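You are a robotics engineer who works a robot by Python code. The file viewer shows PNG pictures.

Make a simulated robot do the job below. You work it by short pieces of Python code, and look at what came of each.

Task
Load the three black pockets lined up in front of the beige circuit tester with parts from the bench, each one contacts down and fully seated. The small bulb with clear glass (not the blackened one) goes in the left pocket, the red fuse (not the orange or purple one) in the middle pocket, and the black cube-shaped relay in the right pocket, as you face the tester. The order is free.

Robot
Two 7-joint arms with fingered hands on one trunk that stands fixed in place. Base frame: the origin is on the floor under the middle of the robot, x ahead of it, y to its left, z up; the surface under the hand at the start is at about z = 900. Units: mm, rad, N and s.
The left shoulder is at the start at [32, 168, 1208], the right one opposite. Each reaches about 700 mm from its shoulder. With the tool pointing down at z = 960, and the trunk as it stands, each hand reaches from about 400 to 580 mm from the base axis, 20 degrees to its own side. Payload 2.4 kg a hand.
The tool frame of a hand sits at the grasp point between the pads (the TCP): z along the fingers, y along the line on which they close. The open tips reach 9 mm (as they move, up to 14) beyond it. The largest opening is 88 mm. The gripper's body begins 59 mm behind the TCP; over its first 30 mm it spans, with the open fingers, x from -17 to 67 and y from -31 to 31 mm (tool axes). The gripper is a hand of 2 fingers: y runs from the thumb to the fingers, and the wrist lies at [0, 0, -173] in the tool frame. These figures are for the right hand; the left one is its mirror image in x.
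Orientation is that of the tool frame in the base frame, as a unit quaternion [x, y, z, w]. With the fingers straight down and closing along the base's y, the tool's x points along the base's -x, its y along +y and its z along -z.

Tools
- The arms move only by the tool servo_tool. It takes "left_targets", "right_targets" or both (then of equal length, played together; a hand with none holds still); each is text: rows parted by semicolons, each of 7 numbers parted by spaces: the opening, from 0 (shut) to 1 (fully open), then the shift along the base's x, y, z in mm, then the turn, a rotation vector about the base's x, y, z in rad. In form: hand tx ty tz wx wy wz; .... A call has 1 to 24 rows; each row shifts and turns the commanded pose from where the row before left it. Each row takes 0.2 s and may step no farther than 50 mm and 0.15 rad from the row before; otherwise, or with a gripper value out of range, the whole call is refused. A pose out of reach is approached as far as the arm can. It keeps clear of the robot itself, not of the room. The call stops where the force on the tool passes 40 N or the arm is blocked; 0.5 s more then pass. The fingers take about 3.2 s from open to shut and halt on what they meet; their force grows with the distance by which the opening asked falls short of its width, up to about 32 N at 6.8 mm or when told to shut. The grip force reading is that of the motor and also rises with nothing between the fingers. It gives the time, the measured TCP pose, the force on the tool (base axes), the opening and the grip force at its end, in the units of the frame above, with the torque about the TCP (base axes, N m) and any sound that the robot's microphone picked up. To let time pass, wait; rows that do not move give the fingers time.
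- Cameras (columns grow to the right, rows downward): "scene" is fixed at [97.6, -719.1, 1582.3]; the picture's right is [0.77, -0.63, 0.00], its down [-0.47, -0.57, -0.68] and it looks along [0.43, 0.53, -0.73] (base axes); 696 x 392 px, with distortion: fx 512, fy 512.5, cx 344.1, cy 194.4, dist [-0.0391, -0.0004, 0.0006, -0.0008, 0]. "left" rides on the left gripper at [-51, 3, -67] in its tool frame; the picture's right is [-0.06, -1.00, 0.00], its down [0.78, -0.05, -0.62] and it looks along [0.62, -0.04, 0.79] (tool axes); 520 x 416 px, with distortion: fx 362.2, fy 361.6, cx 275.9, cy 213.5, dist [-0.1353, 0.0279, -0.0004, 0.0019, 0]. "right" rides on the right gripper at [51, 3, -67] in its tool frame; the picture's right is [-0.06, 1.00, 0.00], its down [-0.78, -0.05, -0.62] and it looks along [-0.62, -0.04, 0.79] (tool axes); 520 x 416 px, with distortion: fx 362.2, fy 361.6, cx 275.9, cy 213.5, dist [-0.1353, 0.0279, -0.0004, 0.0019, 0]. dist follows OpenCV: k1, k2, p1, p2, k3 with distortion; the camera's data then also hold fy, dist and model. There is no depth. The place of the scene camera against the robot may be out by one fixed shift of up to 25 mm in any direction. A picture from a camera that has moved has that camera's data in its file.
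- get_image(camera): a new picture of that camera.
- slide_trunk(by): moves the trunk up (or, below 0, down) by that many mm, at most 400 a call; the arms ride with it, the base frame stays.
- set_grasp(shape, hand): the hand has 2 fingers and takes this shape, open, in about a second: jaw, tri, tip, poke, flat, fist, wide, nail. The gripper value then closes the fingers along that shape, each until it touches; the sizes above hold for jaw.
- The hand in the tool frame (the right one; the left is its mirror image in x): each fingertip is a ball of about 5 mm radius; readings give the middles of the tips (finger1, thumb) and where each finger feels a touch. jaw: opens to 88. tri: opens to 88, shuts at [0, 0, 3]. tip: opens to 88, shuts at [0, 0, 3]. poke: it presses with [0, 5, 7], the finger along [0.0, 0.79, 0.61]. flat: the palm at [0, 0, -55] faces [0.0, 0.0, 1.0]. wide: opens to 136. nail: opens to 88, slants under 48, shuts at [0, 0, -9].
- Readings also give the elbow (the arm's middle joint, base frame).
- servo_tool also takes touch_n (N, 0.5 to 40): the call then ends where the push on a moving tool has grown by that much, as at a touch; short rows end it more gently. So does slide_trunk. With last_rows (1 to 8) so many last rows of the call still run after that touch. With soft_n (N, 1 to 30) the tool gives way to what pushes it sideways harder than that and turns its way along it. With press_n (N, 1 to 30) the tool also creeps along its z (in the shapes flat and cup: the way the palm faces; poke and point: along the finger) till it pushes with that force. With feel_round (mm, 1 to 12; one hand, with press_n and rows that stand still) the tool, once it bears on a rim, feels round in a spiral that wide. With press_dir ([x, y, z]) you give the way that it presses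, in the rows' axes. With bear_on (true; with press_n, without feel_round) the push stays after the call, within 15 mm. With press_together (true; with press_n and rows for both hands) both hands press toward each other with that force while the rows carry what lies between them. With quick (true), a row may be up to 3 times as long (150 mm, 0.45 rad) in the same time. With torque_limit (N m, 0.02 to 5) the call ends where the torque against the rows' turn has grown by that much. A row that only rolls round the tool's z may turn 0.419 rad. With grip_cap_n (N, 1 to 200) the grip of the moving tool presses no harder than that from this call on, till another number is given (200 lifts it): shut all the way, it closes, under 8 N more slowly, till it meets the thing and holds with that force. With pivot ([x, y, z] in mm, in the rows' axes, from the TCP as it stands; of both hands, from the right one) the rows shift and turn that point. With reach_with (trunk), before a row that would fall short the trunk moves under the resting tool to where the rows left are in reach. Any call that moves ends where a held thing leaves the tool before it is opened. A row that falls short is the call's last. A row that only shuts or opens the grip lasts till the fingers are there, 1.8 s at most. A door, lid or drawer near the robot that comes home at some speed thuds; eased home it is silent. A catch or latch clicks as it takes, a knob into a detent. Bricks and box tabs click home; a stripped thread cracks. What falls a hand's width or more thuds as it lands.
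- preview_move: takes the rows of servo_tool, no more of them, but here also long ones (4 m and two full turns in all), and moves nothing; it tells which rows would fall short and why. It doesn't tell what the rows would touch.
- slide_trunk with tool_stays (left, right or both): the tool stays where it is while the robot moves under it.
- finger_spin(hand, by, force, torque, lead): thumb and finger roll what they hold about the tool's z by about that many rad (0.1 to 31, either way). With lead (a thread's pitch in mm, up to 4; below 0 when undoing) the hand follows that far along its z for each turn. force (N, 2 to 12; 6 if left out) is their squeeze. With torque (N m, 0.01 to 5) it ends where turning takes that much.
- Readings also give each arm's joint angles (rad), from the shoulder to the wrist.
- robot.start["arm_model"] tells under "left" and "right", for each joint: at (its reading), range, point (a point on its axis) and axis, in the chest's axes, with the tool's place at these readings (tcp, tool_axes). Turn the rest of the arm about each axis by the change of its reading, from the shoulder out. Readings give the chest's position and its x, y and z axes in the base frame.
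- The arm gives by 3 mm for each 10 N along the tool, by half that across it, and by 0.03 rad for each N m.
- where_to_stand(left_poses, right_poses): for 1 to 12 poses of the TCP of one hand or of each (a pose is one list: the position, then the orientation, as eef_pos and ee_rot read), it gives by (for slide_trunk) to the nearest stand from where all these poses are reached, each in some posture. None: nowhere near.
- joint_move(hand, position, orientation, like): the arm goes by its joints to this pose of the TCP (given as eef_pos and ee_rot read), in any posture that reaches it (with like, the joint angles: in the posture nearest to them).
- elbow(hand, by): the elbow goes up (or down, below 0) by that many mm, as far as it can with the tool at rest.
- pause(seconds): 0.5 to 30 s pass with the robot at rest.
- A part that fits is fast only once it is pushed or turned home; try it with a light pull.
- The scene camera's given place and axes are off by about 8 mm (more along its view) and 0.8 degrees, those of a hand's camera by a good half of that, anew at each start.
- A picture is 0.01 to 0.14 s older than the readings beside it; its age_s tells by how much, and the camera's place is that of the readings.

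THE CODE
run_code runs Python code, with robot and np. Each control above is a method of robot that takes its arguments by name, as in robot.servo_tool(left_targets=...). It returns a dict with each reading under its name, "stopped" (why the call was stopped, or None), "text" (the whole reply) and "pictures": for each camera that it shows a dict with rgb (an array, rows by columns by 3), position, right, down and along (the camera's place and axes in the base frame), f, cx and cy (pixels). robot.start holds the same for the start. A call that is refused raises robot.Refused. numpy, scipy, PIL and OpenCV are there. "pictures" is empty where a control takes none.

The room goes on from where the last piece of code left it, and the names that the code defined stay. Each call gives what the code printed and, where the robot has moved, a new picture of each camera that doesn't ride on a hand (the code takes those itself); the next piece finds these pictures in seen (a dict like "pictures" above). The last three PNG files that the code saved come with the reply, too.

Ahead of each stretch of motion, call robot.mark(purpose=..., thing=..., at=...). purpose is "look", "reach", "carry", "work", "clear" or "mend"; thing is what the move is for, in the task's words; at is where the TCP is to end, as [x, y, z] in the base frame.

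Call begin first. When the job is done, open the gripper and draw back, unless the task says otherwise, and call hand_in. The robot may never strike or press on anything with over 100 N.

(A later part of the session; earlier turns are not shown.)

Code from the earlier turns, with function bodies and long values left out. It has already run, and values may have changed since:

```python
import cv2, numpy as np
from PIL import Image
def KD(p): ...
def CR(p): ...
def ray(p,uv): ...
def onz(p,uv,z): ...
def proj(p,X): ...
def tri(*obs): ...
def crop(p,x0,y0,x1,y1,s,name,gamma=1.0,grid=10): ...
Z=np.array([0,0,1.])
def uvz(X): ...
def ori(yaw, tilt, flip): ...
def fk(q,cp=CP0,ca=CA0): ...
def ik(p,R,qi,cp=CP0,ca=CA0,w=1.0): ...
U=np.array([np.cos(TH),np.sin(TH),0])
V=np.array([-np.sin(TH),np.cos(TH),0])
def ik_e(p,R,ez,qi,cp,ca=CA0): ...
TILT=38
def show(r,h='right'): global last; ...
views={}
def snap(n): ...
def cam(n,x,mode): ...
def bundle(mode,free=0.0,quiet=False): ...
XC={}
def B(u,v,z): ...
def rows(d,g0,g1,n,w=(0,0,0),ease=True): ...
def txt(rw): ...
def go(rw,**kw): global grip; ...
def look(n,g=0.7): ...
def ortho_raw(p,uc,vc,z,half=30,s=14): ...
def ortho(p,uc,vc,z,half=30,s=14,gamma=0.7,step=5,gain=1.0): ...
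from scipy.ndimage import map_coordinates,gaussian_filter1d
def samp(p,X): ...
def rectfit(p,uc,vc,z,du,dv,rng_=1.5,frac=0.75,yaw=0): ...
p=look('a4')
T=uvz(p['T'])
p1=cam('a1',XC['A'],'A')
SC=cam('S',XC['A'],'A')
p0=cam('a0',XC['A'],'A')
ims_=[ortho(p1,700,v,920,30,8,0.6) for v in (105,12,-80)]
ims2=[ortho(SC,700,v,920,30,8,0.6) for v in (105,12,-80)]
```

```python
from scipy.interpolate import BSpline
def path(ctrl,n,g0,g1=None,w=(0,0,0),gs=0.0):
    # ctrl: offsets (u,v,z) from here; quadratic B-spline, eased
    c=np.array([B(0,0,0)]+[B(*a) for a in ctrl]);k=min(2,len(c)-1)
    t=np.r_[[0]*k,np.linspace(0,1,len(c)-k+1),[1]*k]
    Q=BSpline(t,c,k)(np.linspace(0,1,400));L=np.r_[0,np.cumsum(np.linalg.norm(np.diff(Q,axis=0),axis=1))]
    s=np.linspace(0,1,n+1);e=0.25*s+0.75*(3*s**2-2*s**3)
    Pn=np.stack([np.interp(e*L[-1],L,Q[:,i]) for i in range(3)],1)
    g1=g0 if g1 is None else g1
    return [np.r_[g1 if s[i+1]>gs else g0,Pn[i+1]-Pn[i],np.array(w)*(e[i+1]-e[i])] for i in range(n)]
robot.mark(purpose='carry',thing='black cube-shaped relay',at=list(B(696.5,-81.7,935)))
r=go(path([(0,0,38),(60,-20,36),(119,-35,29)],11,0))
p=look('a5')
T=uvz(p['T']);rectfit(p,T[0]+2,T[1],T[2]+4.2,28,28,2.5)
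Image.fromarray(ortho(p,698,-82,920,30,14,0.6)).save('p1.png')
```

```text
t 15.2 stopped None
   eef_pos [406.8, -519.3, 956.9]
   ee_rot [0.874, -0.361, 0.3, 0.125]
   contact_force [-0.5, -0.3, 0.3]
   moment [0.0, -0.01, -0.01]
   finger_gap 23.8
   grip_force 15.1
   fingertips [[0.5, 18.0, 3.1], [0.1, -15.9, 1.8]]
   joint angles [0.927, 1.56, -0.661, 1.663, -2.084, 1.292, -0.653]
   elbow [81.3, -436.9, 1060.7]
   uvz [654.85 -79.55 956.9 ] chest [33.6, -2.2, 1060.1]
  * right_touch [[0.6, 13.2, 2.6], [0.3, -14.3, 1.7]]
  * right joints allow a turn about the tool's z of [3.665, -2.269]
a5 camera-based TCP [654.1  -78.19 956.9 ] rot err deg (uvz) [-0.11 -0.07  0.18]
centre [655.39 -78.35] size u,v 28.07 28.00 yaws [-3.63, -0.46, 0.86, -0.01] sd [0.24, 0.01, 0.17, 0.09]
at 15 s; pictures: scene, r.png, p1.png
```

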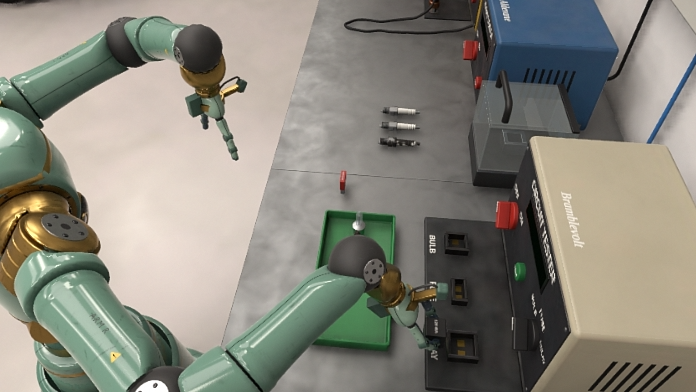

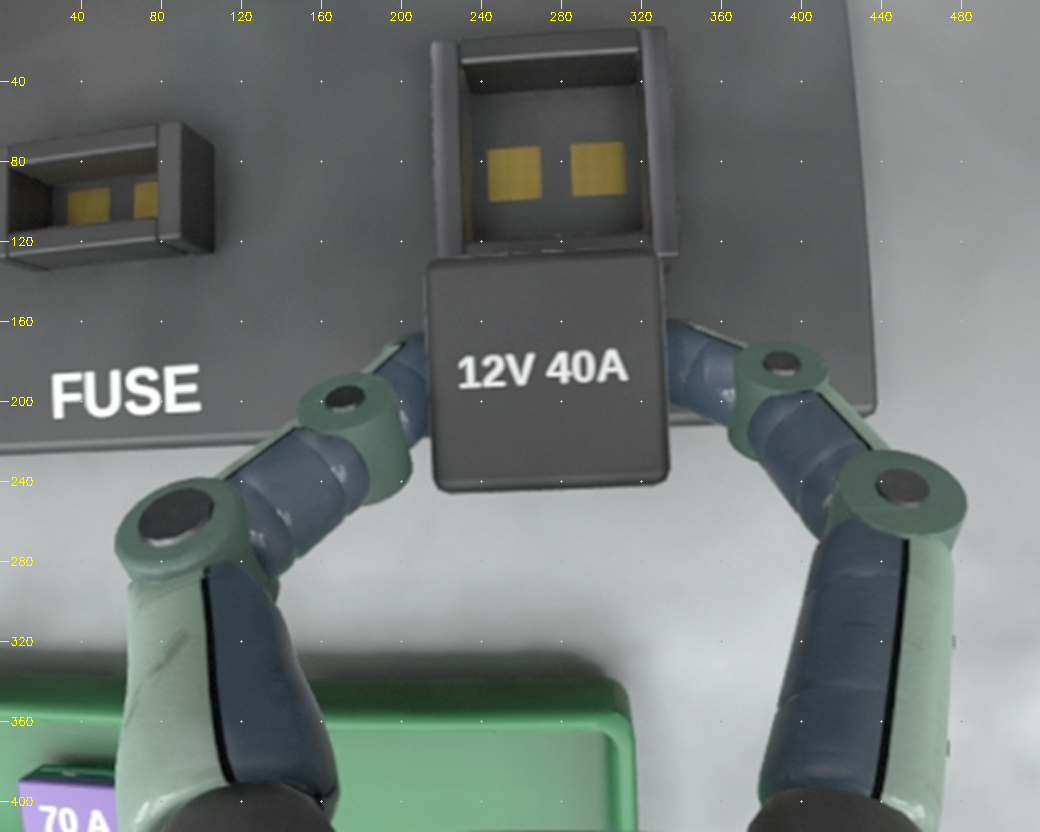

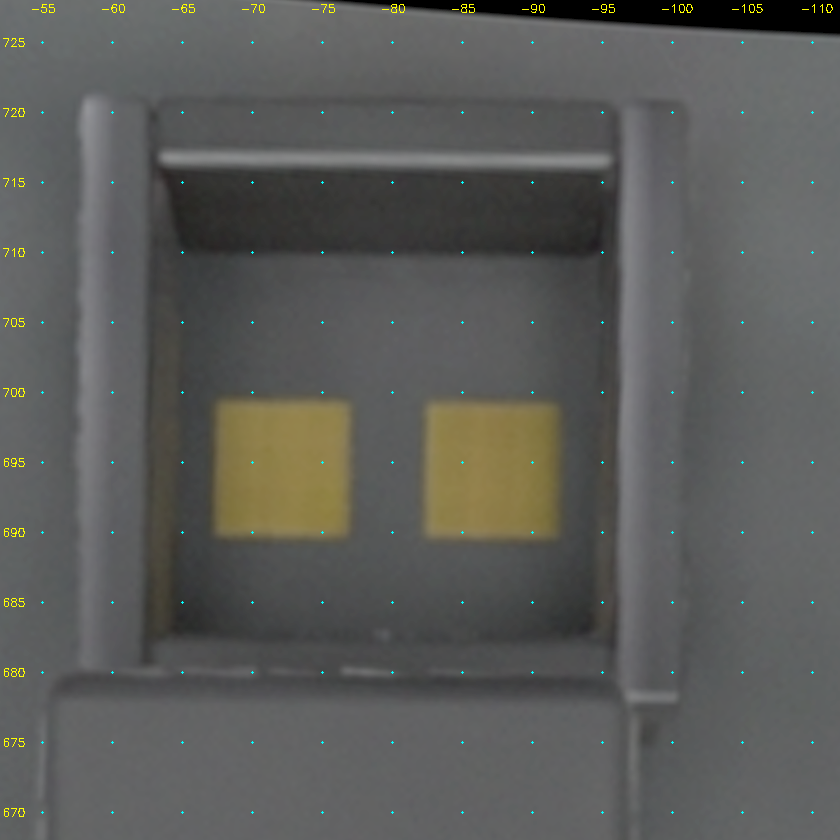

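```python
p5=cam('a5',XC['A'],'A');print(uvz(p5['position']),uvz(p1['position']))
for z in (906,909,912):
    print(z)
    for pp in (p1,p5):
        for uv in ([(311.4,38.7),(329,37.7)] if pp is p1 else [(256.5,86.5),(298.5,84)]):
            c=uvz(onz(pp,uv,z));rectfit(pp,c[0],c[1],z,10.5,10.5,1.5,0.6)
a=ortho(p5,680,-45,909,85,5,0.7,10);b=ortho(p1,680,-45,909,85,5,0.7,10)
Image.fromarray(np.vstack([a[150:650],b[150:650]])).save('p1.png')
a=ortho(p5,680,-45,923,85,5,0.7,10);b=ortho(p1,680,-45,923,85,5,0.7,10)
Image.fromarray(np.vstack([a[150:650],b[150:650]])).save('p2.png')
```

```text
[ 649.32  -82.67 1047.57] [ 544.17  -49.52 1224.66]
906
centre [698.51 -74.  ] size u,v 10.54 9.64 yaws [-3.32, -3.28, 6.04, -3.67] sd [0.01, 0.02, 0.07, 0.02]
centre [698.49 -90.06] size u,v 10.57 9.95 yaws [-2.93, -2.68, -3.67, -3.5] sd [0.02, 0.01, 0.01, 0.02]
centre [699.45 -70.99] size u,v 10.65 10.56 yaws [0.17, -2.57, -2.04, 0.46] sd [0.02, 0.01, 0.01, 0.02]
centre [699.3  -87.61] size u,v 10.58 10.38 yaws [-1.74, 0.55, -1.61, -1.01] sd [0.02, 0.02, 0.01, 0.02]
909
centre [697.06 -73.76] size u,v 10.45 9.56 yaws [-3.26, -3.36, 6.0, -3.62] sd [0.01, 0.02, 0.07, 0.01]
centre [697.04 -89.68] size u,v 10.46 9.84 yaws [-2.83, -2.52, -3.81, -3.66] sd [0.01, 0.02, 0.01, 0.02]
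centre [698.39 -71.24] size u,v 10.44 10.34 yaws [-0.41, -2.36, -2.0, 0.4] sd [0.02, 0.02, 0.01, 0.02]
centre [698.25 -87.51] size u,v 10.38 10.17 yaws [-0.57, 0.44, -1.63, -1.04] sd [0.02, 0.02, 0.01, 0.02]
912
centre [695.61 -73.54] size u,v 10.34 9.47 yaws [-3.17, -3.15, 5.93, -3.64] sd [0.01, 0.01, 0.06, 0.01]
centre [695.58 -89.3 ] size u,v 10.37 9.76 yaws [-2.72, -2.64, -3.7, -3.69] sd [0.02, 0.02, 0.01, 0.02]
centre [697.33 -71.49] size u,v 10.20 10.10 yaws [-0.46, -2.38, -1.94, 0.34] sd [0.02, 0.01, 0.01, 0.02]
centre [697.19 -87.41] size u,v 10.16 9.95 yaws [-0.56, 0.28, -1.63, -1.4] sd [0.02, 0.02, 0.01, 0.02]
at 15 s; pictures: p1.png, p2.png
```

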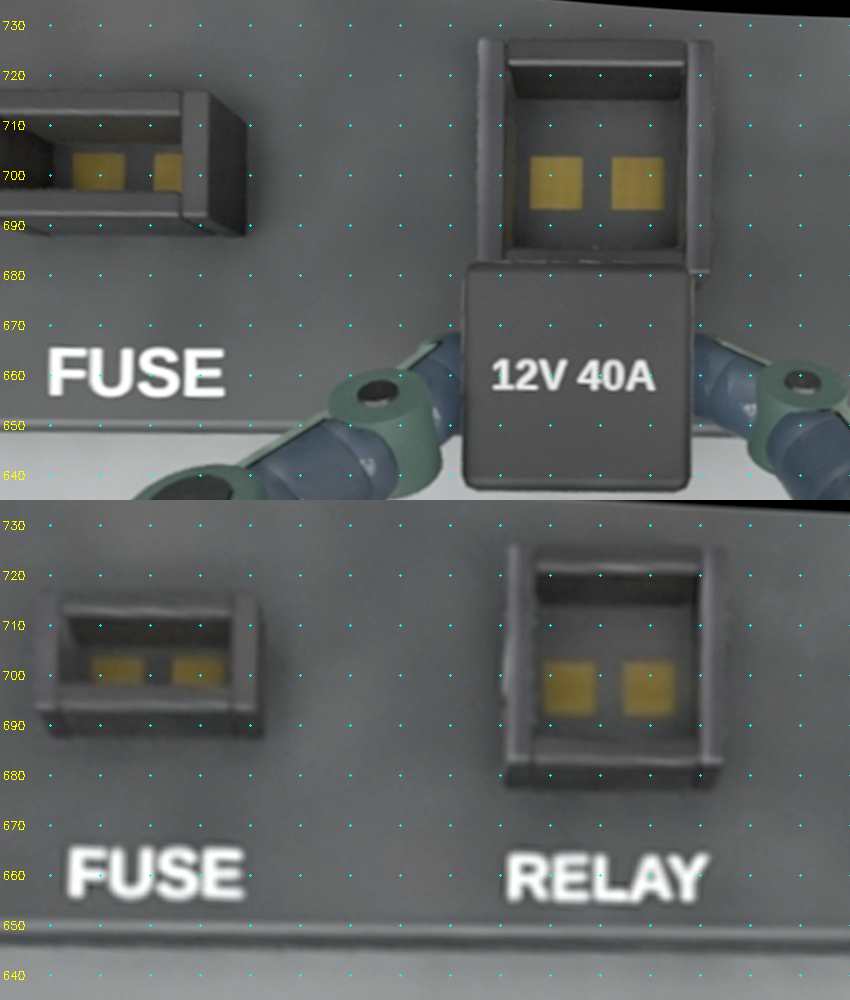

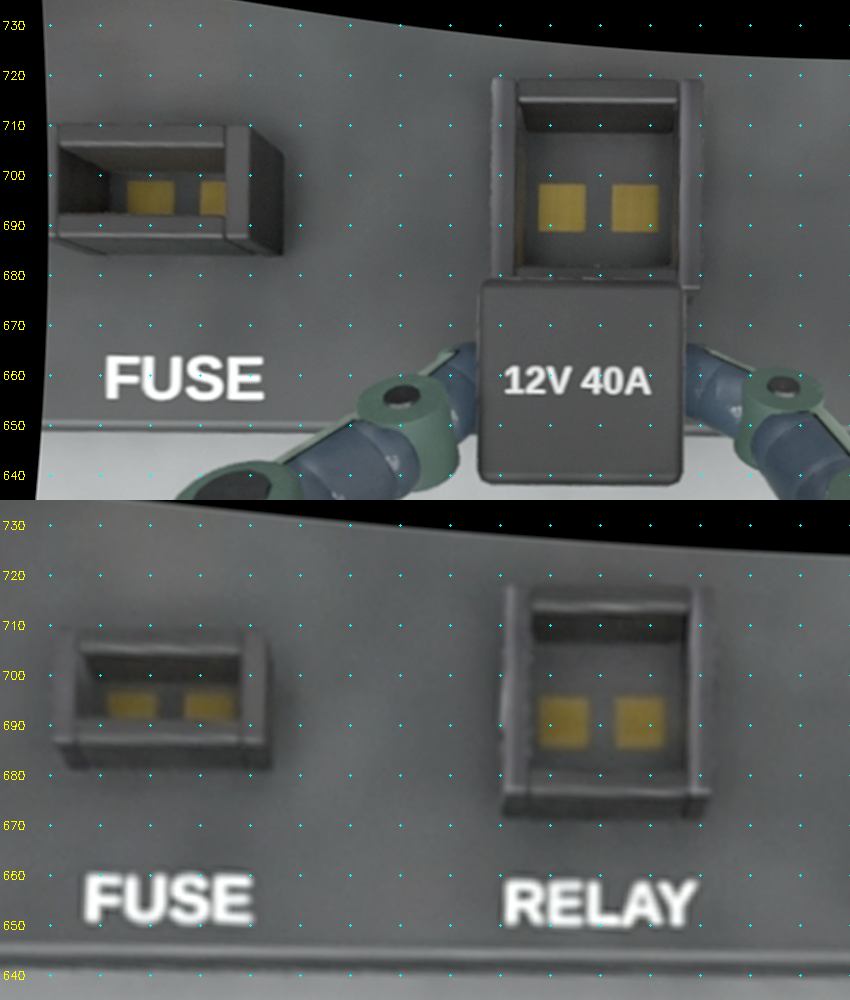

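```python
r=go(path([(36,-1.05,0),(42.1,-1.05,-3)],5,0))
p=look('a6')
T=uvz(p['T'])
a=ortho(p,T[0]+1.4,T[1]-.1,T[2]-30,30,10,0.6);b=ortho(p,T[0]+1.4,T[1]-.1,T[2]+4.2,30,10,0.6)
cv2.rectangle(a,(90,90),(510,510),(255,0,0),1);cv2.rectangle(b,(160,160),(440,440),(255,0,0),1)
Image.fromarray(np.hstack([a,b])).save('p1.png')
def scn(x0,y0,x1,y1,s=8,g=0.6,name='s.png'):
    im=np.mean([robot.get_image(camera='scene')['pictures']['scene']['rgb'].astype(float) for _ in range(4)],0)
    crop({'rgb':im},x0,y0,x1,y1,s,name,g,0);return im
_=scn(420,290,500,375,10)
```

```text
t 16.7 stopped None
   eef_pos [437.4, -547.5, 955.7]
   ee_rot [0.875, -0.359, 0.3, 0.123]
   contact_force [0.2, -0.1, -1.1]
   moment [0.0, 0.0, -0.03]
   finger_gap 23.8
   grip_force 15.4
   fingertips [[0.5, 18.0, 3.1], [0.1, -15.9, 1.8]]
   joint angles [1.012, 1.374, -0.59, 1.403, -2.185, 1.342, -0.859]
   elbow [117.4, -432.0, 1032.3]
   uvz [696.43 -77.85 955.7 ] chest [35.8, -0.6, 1057.0]
  * right_touch [[-0.3, 14.0, 2.9], [0.6, -14.1, 1.7]]
  * right joints allow a turn about the tool's z of [4.363, -2.094]
a6 camera-based TCP [696.48 -79.24 954.7 ] rot err deg (uvz) [-0.15 -0.04  0.13]
at 17 s; pictures: scene, r.png, p1.png, s.png
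```

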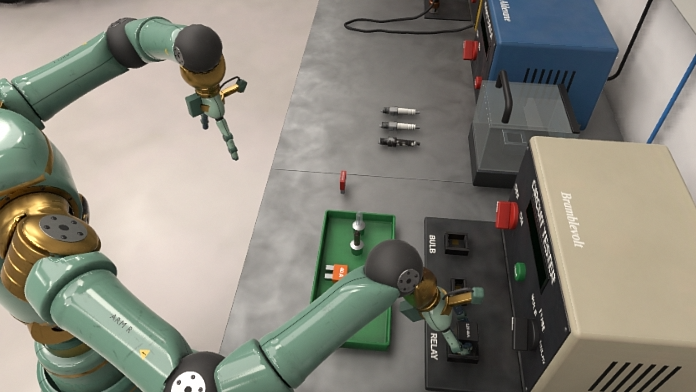

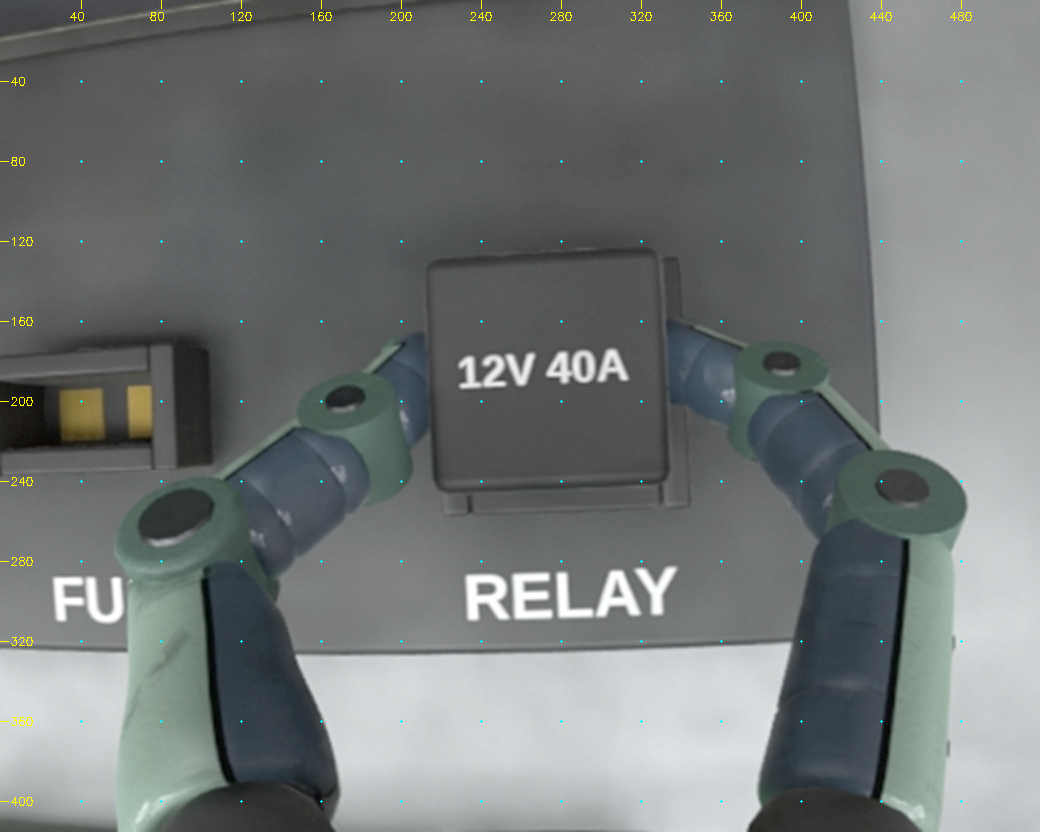

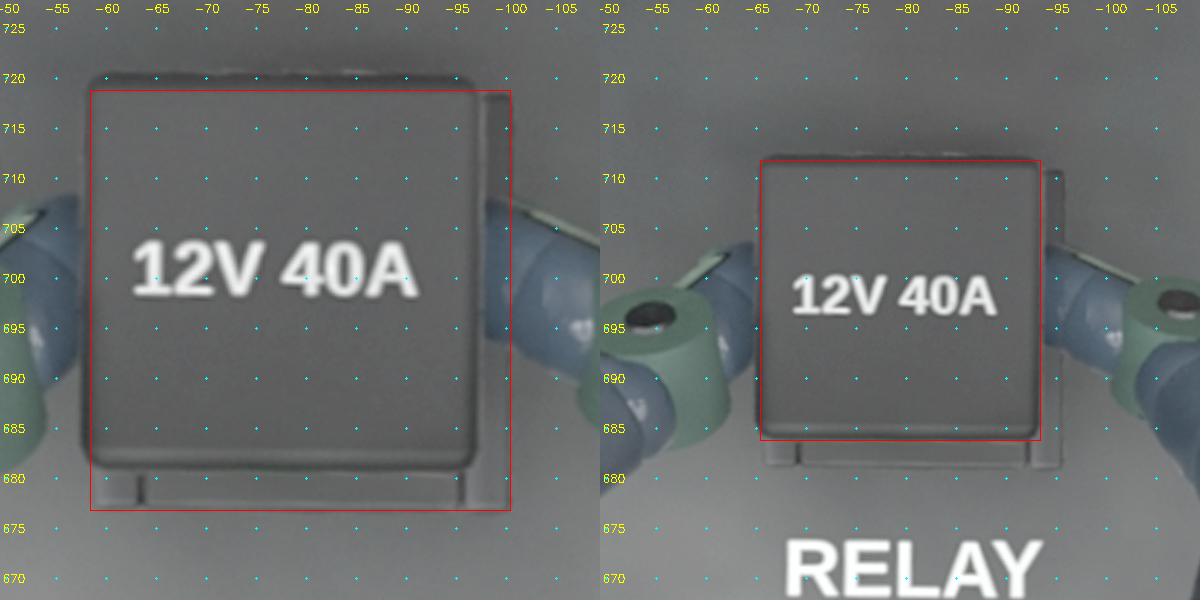

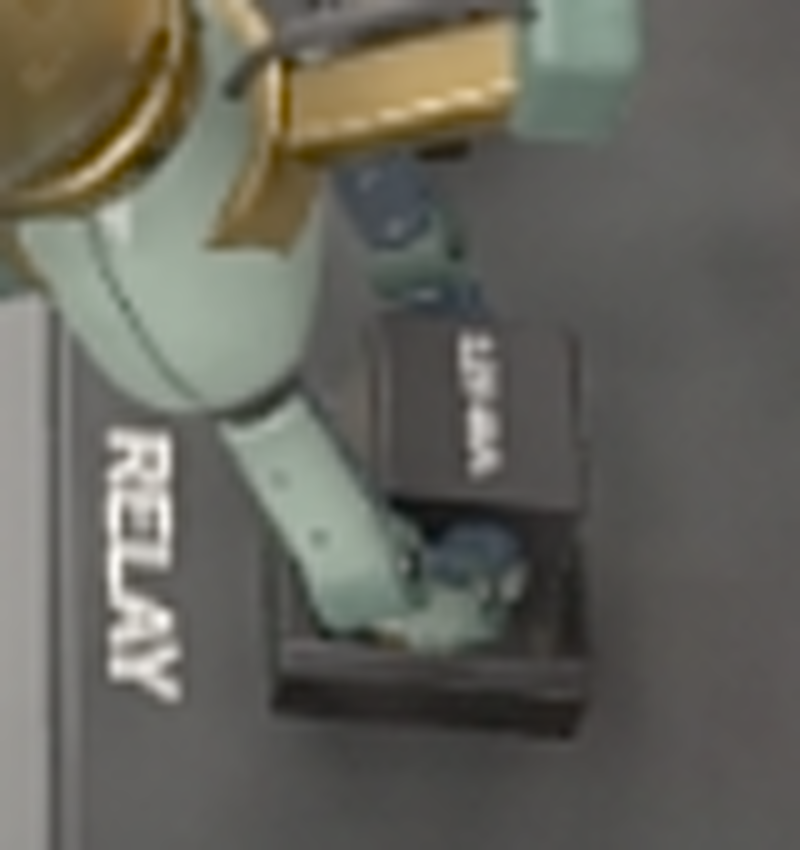

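```python
rw=[np.r_[0,0,0,-d,0,0,0] for d in (3,4,4,3,2,1.5,1,1,1,1,1)]
r=go(rw,touch_n=4);print(r['text'][:300])
p=look('a7')
T=uvz(p['T'])
a=ortho(p,T[0]+1.4,T[1]-.1,923,30,10,0.6);b=ortho(p,T[0]+1.4,T[1]-.1,T[2]+4.2,30,10,0.6)
cv2.rectangle(a,(90,90),(510,510),(255,0,0),1);cv2.rectangle(b,(160,160),(440,440),(255,0,0),1)
Image.fromarray(np.hstack([a,b])).save('p1.png')
_=scn(420,290,500,375,10)
```

```text
t 19.7 stopped stopped in row 11 (right hand): the force on the tool changed by as much as was asked; the commanded pose now lies on the row's line, as far along as the tool got
   eef_pos [436.2, -547.5, 933.5]
   ee_rot [0.874, -0.362, 0.299, 0.126]
   contact_force [0.2, 0.1, 2.3]
   moment [-0.02, -0.02, 0.02]
   finger_gap 23.8
   grip_force 15.2
   fingertips [[0.5, 18.0, 3.1], [0.1, -15.9, 1.8]]
   joint angles [0.948, 1.391, -0.607, 1.414, -2.176, 1.272, -0.819]
   elbow [115.1, -431.8, 1028.7]
   uvz [695.58 -78.7  933.5 ] chest [35.6, -0.5, 1057.0]
  * right_touch [[-0.4, 14.7, 2.9], [0.1, -14.4, 3.8]]
  * right joints allow a turn about the tool's z of [4.189, -2.094]
  * stopped in row 11 (right hand) the force on the tool changed by as much as was asked; the commanded pose now lies on the row's line, as far along as the tool got
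time_s: 19.7
left_eef_pos: [350.7, -62.7, 1015.7]
left_ee_rot: [0.0, 1.0, 0.001, -0.002]
left_contact_force: [-0.3, -0.3, -0.6]
left_moment: [0.02, -0.01, -0.01]
left_finger_gap: 87.8
left_grip_force: 0.1
left_shape: jaw
left_fingertips: [[0.2, 49.6, 3.1], [1.0, -50.6, 3.2]]
left_joint angles: [1.84
a7 camera-based TCP [695.66 -81.35 935.1 ] rot err deg (uvz) [-0.09 -0.01  0.17]
at 20 s; pictures: scene, r.png, p1.png, s.png
```

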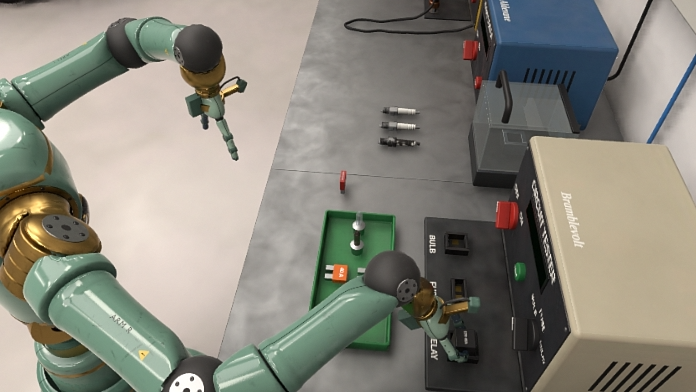

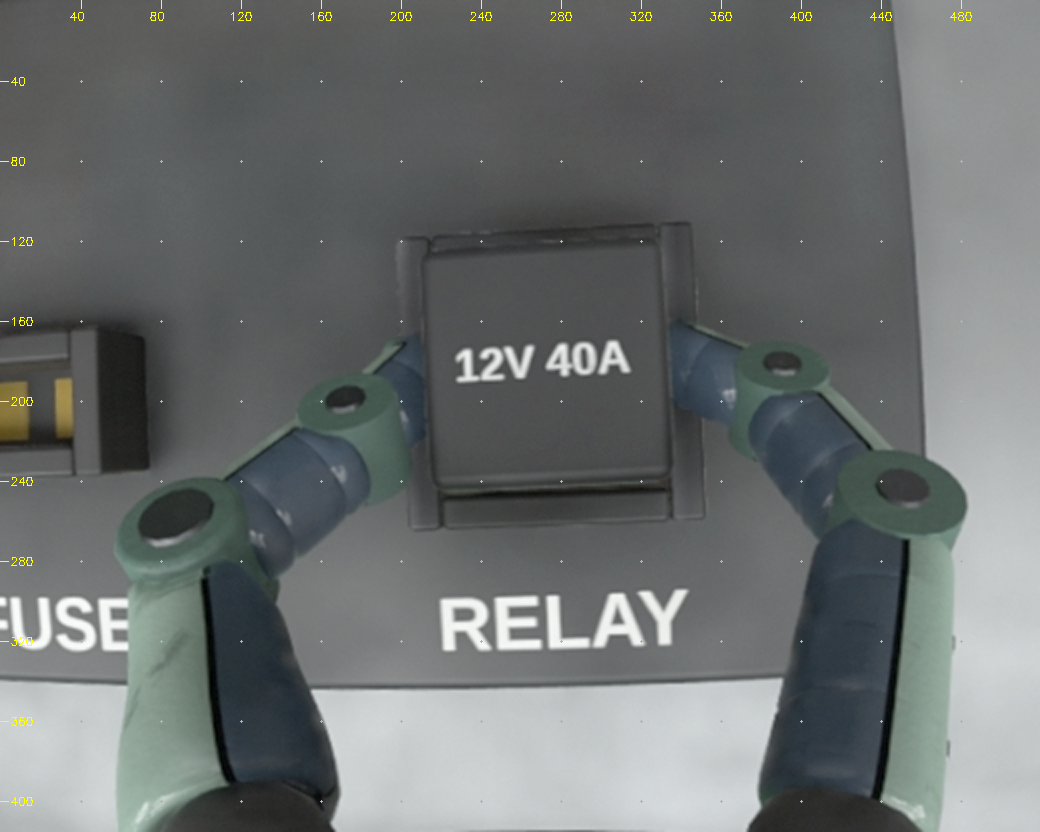

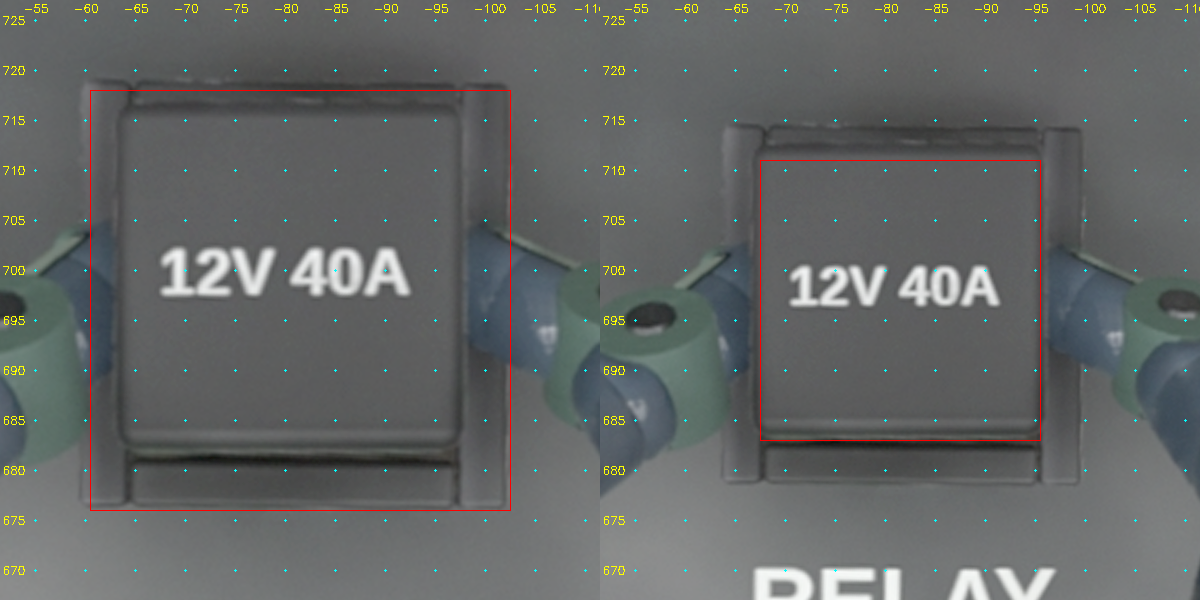

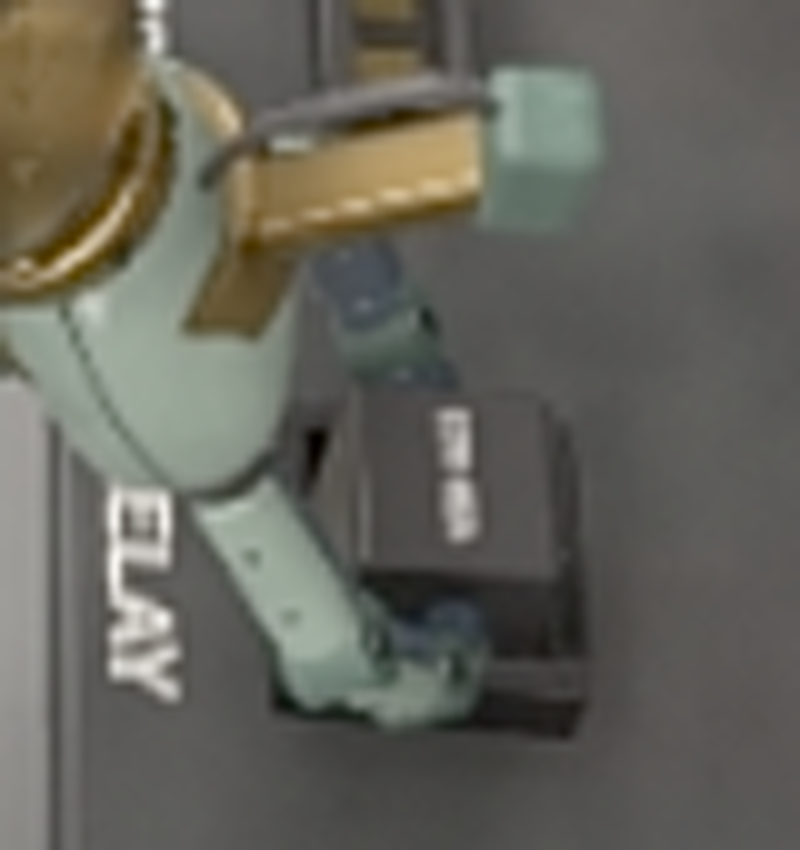

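```python
def avg(n,k=6):
    im=np.mean([robot.get_image(camera='right')['pictures']['right']['rgb'].astype(float) for _ in range(k)],0)
    views[n]['rgb']=np.round(im).astype(np.uint8);return cam(n,XC['A'],'A')
p=avg('a7')
def stretch(im,lo=30,hi=140): return (np.clip((im.astype(float)-lo)/(hi-lo),0,1)*255).astype(np.uint8)
o=[]
for n in ('a6','a7'):
    pp=cam(n,XC['A'],'A');T=uvz(pp['T'])
    o.append(stretch(ortho(pp,T[0]+1.4,T[1],T[2]+4.2,22,16,1.0),10,100))
    rectfit(pp,T[0]+(1.5 if n=='a6' else 2.3),T[1]-.1,T[2]+4.2,28.3,28.4,0.6,0.8)
Image.fromarray(np.hstack(o)).save('p1.png')
print(r['text'][-900:])
```

```text
centre [698.1 -79.3] size u,v 28.45 28.56 yaws [-0.41, -0.44, -0.85, -1.89] sd [0.02, 0.02, 0.11, 0.05]
centre [697.91 -81.61] size u,v 27.76 28.44 yaws [0.04, -1.52, 0.18, 0.1] sd [0.01, 0.11, 0.01, 0.02]
239, 1.618, -1.401, 1.908, -0.012]
left_elbow: [318.7, 169.7, 1103.6]
right_eef_pos: [436.2, -547.5, 933.5]
right_ee_rot: [0.874, -0.362, 0.299, 0.126]
right_contact_force: [0.2, 0.1, 2.3]
right_moment: [-0.02, -0.02, 0.02]
right_finger_gap: 23.8
right_grip_force: 15.2
right_shape: jaw
right_fingertips: [[0.5, 18.0, 3.1], [0.1, -15.9, 1.8]]
right_touch: [[-0.4, 14.7, 2.9], [0.1, -14.4, 3.8]]
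right_joint angles: [0.948, 1.391, -0.607, 1.414, -2.176, 1.272, -0.819]
right_elbow: [115.1, -431.8, 1028.7]
right joints allow a turn about the tool's z of: [4.189, -2.094]
trunk travel left (down, up): [-286.0, 564.0]
chest position: [35.6, -0.5, 1057.0]
chest axes: [[0.992, 0.0003, -0.1265], [0.0, 1.0, 0.0019], [0.1265, -0.0019, 0.992]]
stopped in row 11 (right hand): the force on the tool changed by as much as was asked; the commanded pose now lies on the row's line, as far along as the tool got
at 20 s; pictures: p1.png
```

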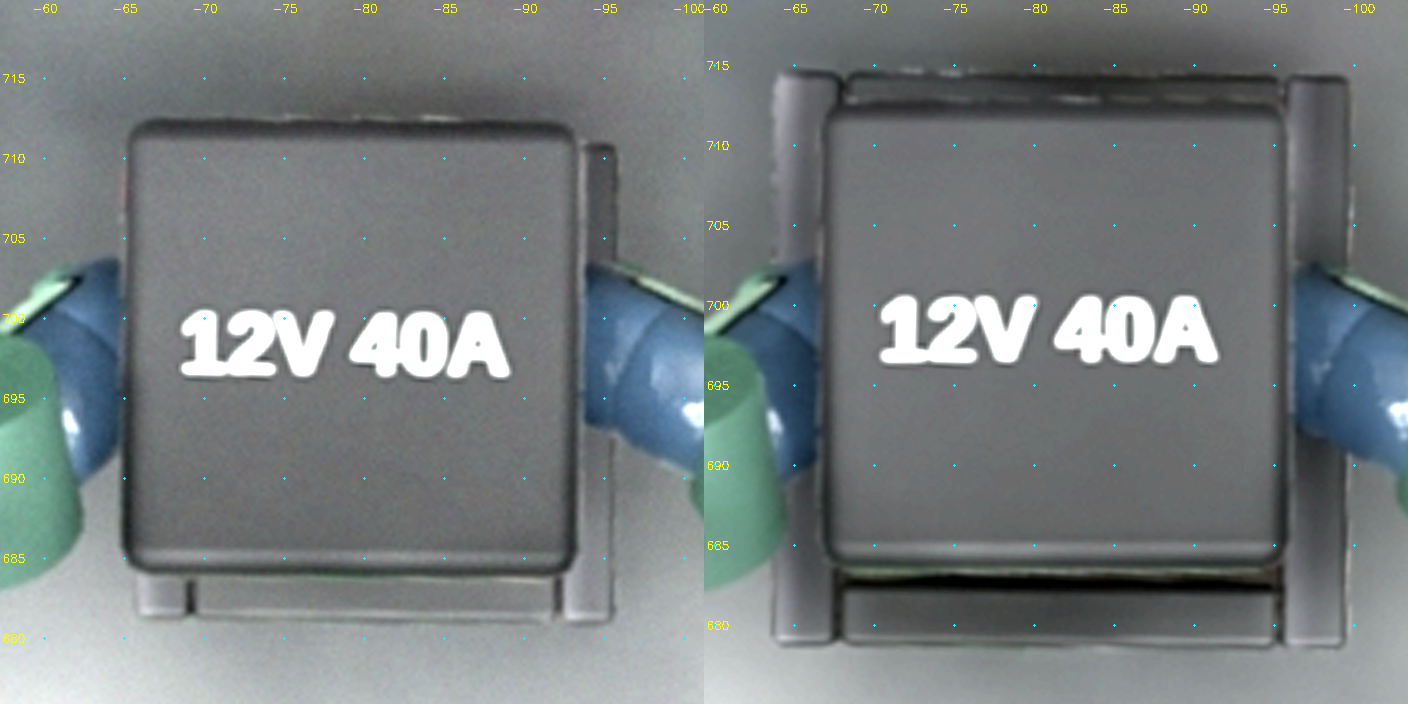

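```python
robot.mark(purpose='work',thing='black cube-shaped relay',at=list(B(696,-80,933)))
r=go([np.zeros(7)]*5,press_n=8,press_dir=[0,0,-1],grip_cap_n=22);print(r['text'][-300:])
look('a8');p=avg('a8')
o=[]
for n in ('a7','a8'):
    o.append(stretch(crop(views[n],180,95,370,280,4,'p1.png',1.0,20),10,100))
Image.fromarray(np.hstack(o)).save('p1.png')
def ecc(n0,n1,box):
    x0,y0,x1,y1=box
    a=cv2.cvtColor(views[n0]['rgb'],cv2.COLOR_RGB2GRAY).astype(np.float32)[y0:y1,x0:x1];b=cv2.cvtColor(views[n1]['rgb'],cv2.COLOR_RGB2GRAY).astype(np.float32)
    W=np.array([[1,0,x0],[0,1,y0]],np.float32)
    for gs in (15,7,3): c,W=cv2.findTransformECC(a,b,W,cv2.MOTION_AFFINE,(3,200,1e-6),None,gs)
    m=np.array([(x1-x0)/2,(y1-y0)/2,1]);print(n0,n1,round(c,3),'scale %.4f %.4f'%(W[0,0],W[1,1]),'shift',W@m-m[:2]-[x0,y0])
ecc('a6','a7',(222,165,322,202));ecc('a7','a8',(222,162,322,200));ecc('a7','a8',(210,285,355,335))
```

```text
t 20.8 stopped None
   eef_pos [436.4, -547.8, 933.2]
   ee_rot [0.874, -0.36, 0.302, 0.125]
   contact_force [1.8, -1.7, 7.7]
   moment [-0.07, 0.03, 0.02]
   finger_gap 24.4
   grip_force 22.0
   fingertips [[0.5, 18.0, 3.1], [0.1, -15.9, 1.8]]
   joint angles [0.944, 1.391, -0.607, 1.412, -2.178, 1.264, -0.819]
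   elbow [115.1, -431.8, 1028.7]
   uvz [695.93 -78.77 933.2 ] chest [34.0, -1.6, 1056.5]
  * left_mean force [-0.01, -0.16, -0.08]
  * right_mean force [1.02, -0.8, 6.17]
  * right_touch [[-1.1, 14.6, 3.9], [0.2, -13.8, 2.2]]
  * right joints allow a turn about the tool's z of [4.189, -2.094]
 1.412, -2.178, 1.264, -0.819]
right_elbow: [115.1, -431.8, 1028.7]
right joints allow a turn about the tool's z of: [4.189, -2.094]
trunk travel left (down, up): [-286.0, 564.0]
chest position: [34.0, -1.6, 1056.5]
chest axes: [[0.992, 0.0002, -0.1262], [0.0, 1.0, 0.0013], [0.1262, -0.0013, 0.992]]
a8 camera-based TCP [695.   -80.32 933.4 ] rot err deg (uvz) [-0.12 -0.29  0.13]
a6 a7 0.998 scale 1.0276 1.0264 shift [-0.26 -3.77]
a7 a8 0.998 scale 1.0044 1.0043 shift [0.67 0.41]
a7 a8 1.0 scale 1.0039 1.0044 shift [-0.32  2.03]
at 21 s; pictures: scene, r.png, p1.png
```

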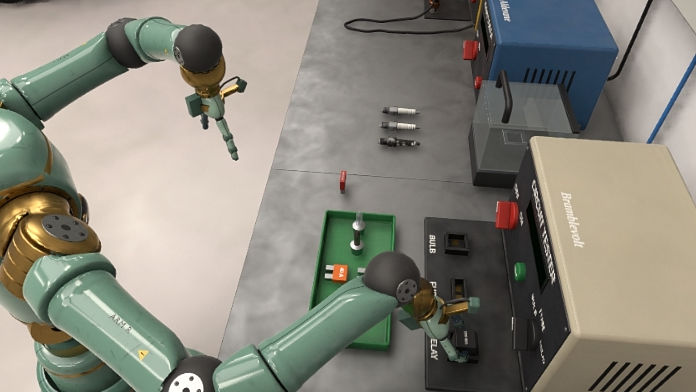

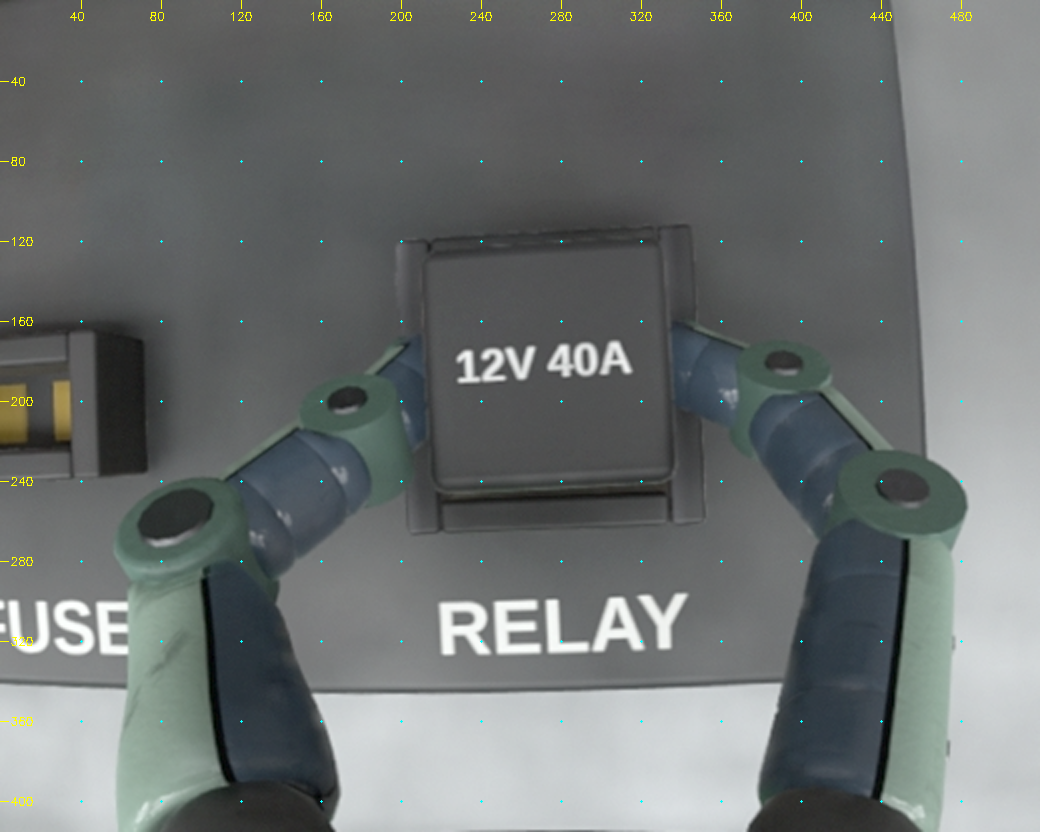

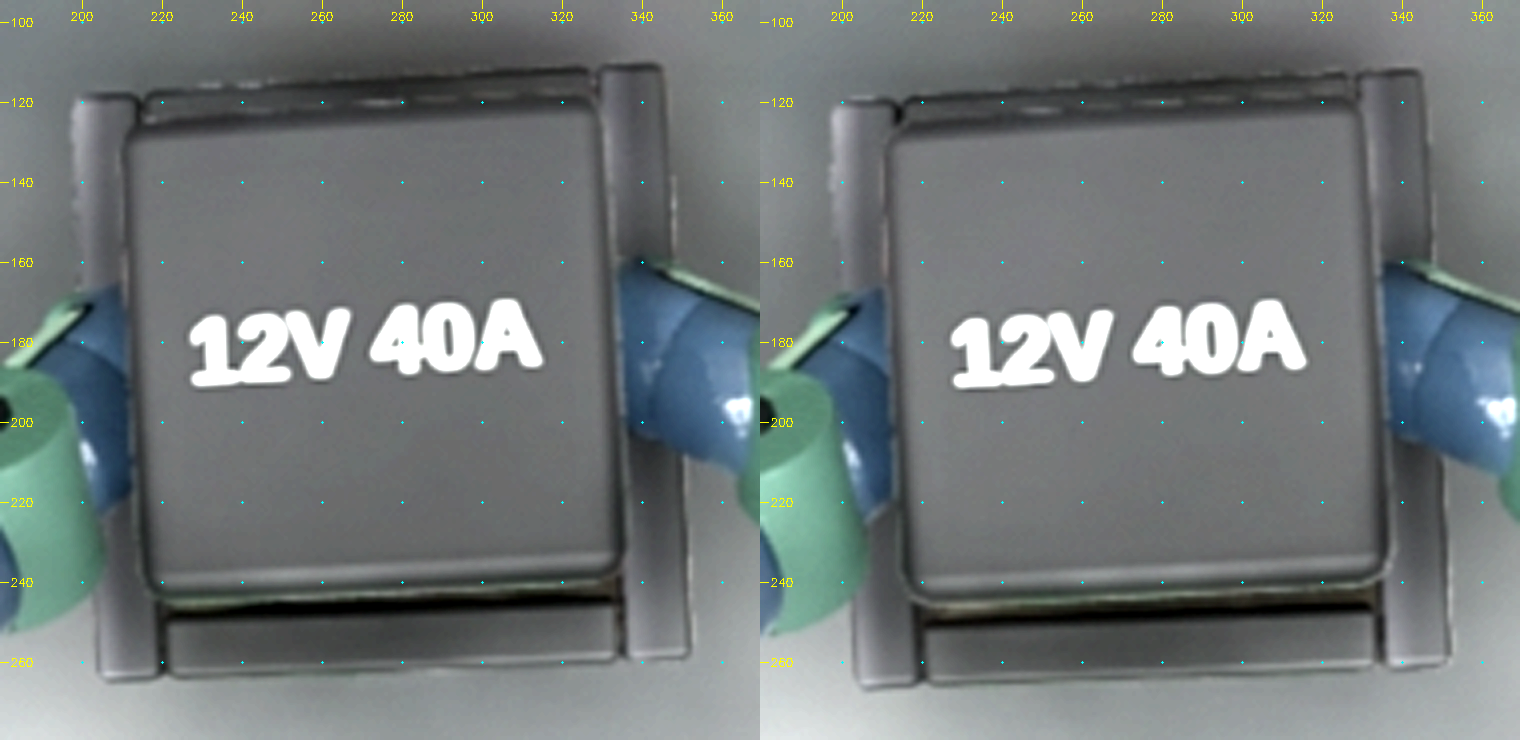

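```python
def ontool(p,uv,x):
    o,d=ray(p,uv);o=p['Rt'].T@(o-p['T']);d=p['Rt'].T@d;return o+d*(x-o[0])/d[0]
p3=cam('a3',XC['A'],'A');p4=cam('a4',XC['A'],'A')
for uv,x in (((128,202),6),((434,184),6),((57,268),7.5),((485,253),7.5)): print(ontool(p3,uv,x))
for uv,x in (((172,198),6),((390,180),6),((87,257),7.5),((451,243),7.5)): print(ontool(p4,uv,x))
p8=cam('a8',XC['A'],'A')
print('tips',[ (uvz(X),e) for X,e in (tri((p0,(273,245)),(SC,(359,211))),tri((p0,(246,226.5)),(SC,(356.7,231))))])
print('relay bottom',uvz(tri((p0,(157.5,124.2)),(SC,(339.3,326.3)))[0]))
d=B(535-696,120+80,0);d2=B(700-538,99-120,0)
rt='0.5 0 0 55 0 0 0; 0.5 %f %f 0 0 0 -0.25; 0.5 0 0 -55 0 0 0; 0.5 0 0 40 0 0 0; 0.5 %f %f -10 0 0 0; 0.5 0 0 -25 0 0 0'%(d[0],d[1],d2[0],d2[1])
lt='1 0 0 0 0 0 0; 1 -10 170 0 0 0 0;'+';'.join(['1 0 0 0 0 0 0']*4)
print(robot.preview_move(right_targets=rt,left_targets=lt)['text'])
a=ortho(p8,660,-80,909,30,12,0.7,5);b=ortho(p1,660,-82,909,30,12,0.7,5)
Image.fromarray(np.vstack([a[200:520],b[200:520]])).save('p1.png')
a=crop(views['a0'],235,188,290,250,10,'p2.png',0.7,10);b=crop(views['a2'],0,200,62,262,10,'p2.png',0.7,10)
Image.fromarray(np.hstack([a,b])).save('p2.png')
```

```text
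[  6.   -33.36  -8.81]
[ 6.   36.18 -8.67]
[  7.5  -39.92 -30.81]
[  7.5   37.02 -32.06]
[  6.   -22.8   -8.32]
[ 6.   26.85 -6.19]
[  7.5  -34.76 -28.13]
[  7.5   32.04 -29.09]
tips [(array([539.37, 120.08, 956.1 ]), [0.49, 0.49]), (array([538.58,  79.5 , 954.95]), [0.43, 0.43])]
relay bottom [523.87 -58.92 904.12]
every row is in reach
left fingertips at the last pose, as now bent (base frame): [[341.0, 157.0, 1013.0], [341.0, 58.0, 1013.0]]
right fingertips at the last pose, as now bent (base frame): [[550.0, -433.0, 934.0], [578.0, -416.0, 935.0]]
at 21 s; pictures: scene, p1.png, p2.png
```

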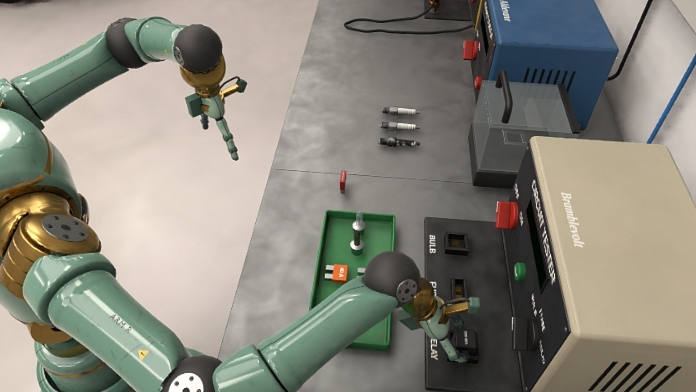

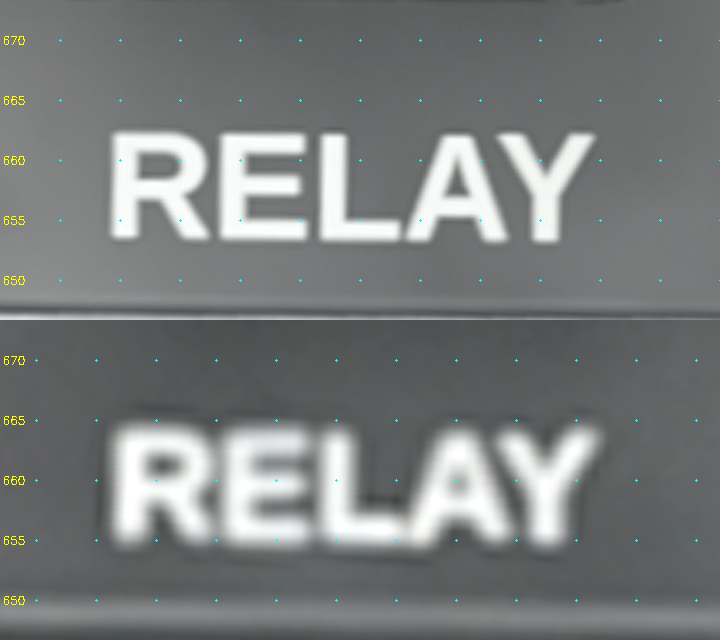

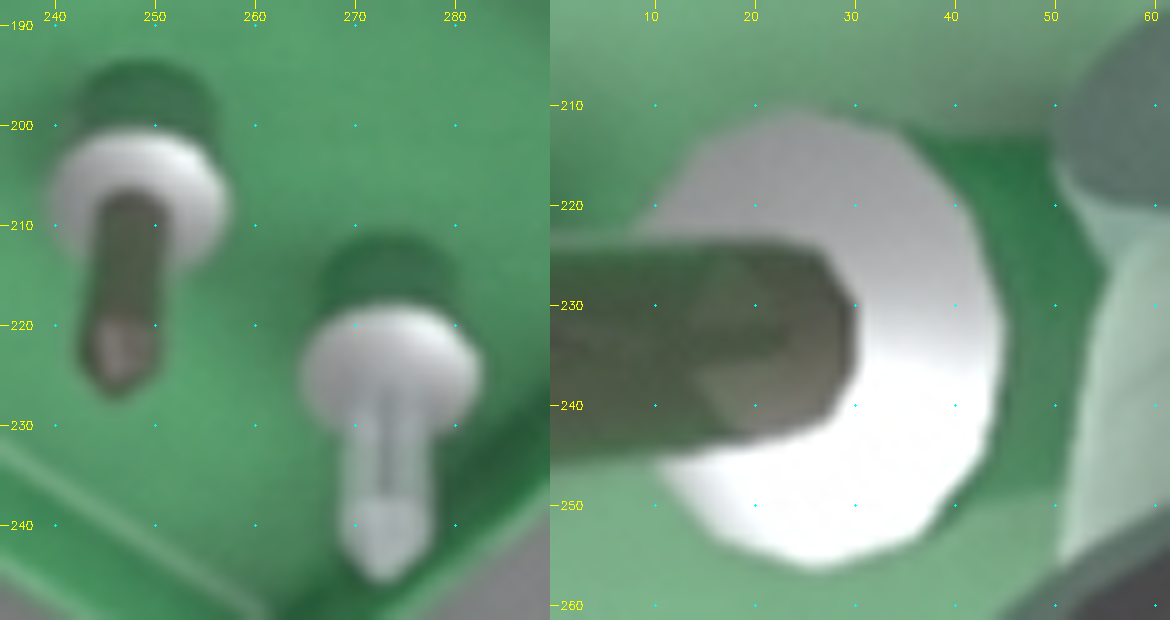

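```python
robot.mark(purpose='clear',thing='black cube-shaped relay',at=list(B(690,-80,965)))
r=go([np.r_[0,0,0,1.8,0,0,0],np.r_[0.47,np.zeros(6)]]+path([(0,0,18),(-6,0,32)],4,0.47))
p=look('a9');Image.fromarray(stretch(crop(p,180,95,370,280,4,'p1.png',1.0,20),10,100)).save('p1.png')
robot.mark(purpose='reach',thing='small bulb with clear glass',at=list(B(537,120.5,936)))
T=(uvz(p['T'])+uvz(np.array(r['right_eef_pos'])))/2
D=np.array([536,104,982])-T
rw=path([(-30,15,28),(D[0]+15,D[1]-50,D[2]+12),tuple(D)],12,0.47,0.33,w=(0,0,-0.25),gs=0.3)
lw=rows([-10,170,0],1,1,12)
r=go(rw,left_targets=txt(lw));print(r['left_eef_pos'],r['left_elbow'])
RG=ori(-45-np.degrees(0.25),TILT,1)
p=look('b1')
```

```text
t 23.2 stopped None
   eef_pos [432.6, -544.4, 965.7]
   ee_rot [0.875, -0.36, 0.3, 0.124]
   contact_force [-0.5, -1.0, 0.3]
   moment [-0.03, 0.03, 0.01]
   finger_gap 42.3
   grip_force 0.1
   fingertips [[0.2, 27.4, 3.8], [0.0, -25.7, 2.8]]
   joint angles [1.025, 1.389, -0.579, 1.436, -2.176, 1.375, -0.852]
   elbow [113.9, -429.1, 1030.4]
   uvz [690.84 -79.05 965.7 ] chest [34.9, -1.3, 1056.9]
  * right joints allow a turn about the tool's z of [4.363, -2.094]
a9 camera-based TCP [689.59 -79.8  965.  ] rot err deg (uvz) [-0.1  -0.01  0.09]
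t 26.7 stopped None
   eef_pos [453.0, -305.5, 981.8]
   ee_rot [0.824, -0.464, 0.282, 0.161]
   contact_force [-0.1, 0.3, -0.2]
   moment [0.0, -0.04, 0.0]
   finger_gap 29.5
   grip_force 0.1
   fingertips [[0.3, 19.1, 2.3], [0.0, -19.8, 3.2]]
   joint angles [1.578, 0.99, -1.183, 1.876, -2.243, 2.011, 0.077]
   elbow [220.9, -377.4, 1049.1]
   uvz [536.34 104.3  981.8 ] chest [34.6, -0.6, 1058.8]
  * left joints allow a turn about the tool's z of [2.793, -3.665]
  * right joints allow a turn about the tool's z of [2.793, -3.142]
[342.9, 106.8, 1014.4] [255.8, 337.1, 1121.0]
b1 camera-based TCP [535.26 102.76 982.3 ] rot err deg (uvz) [-0.11 -0.04  0.31]
at 27 s; pictures: scene, p1.png, r.png
```

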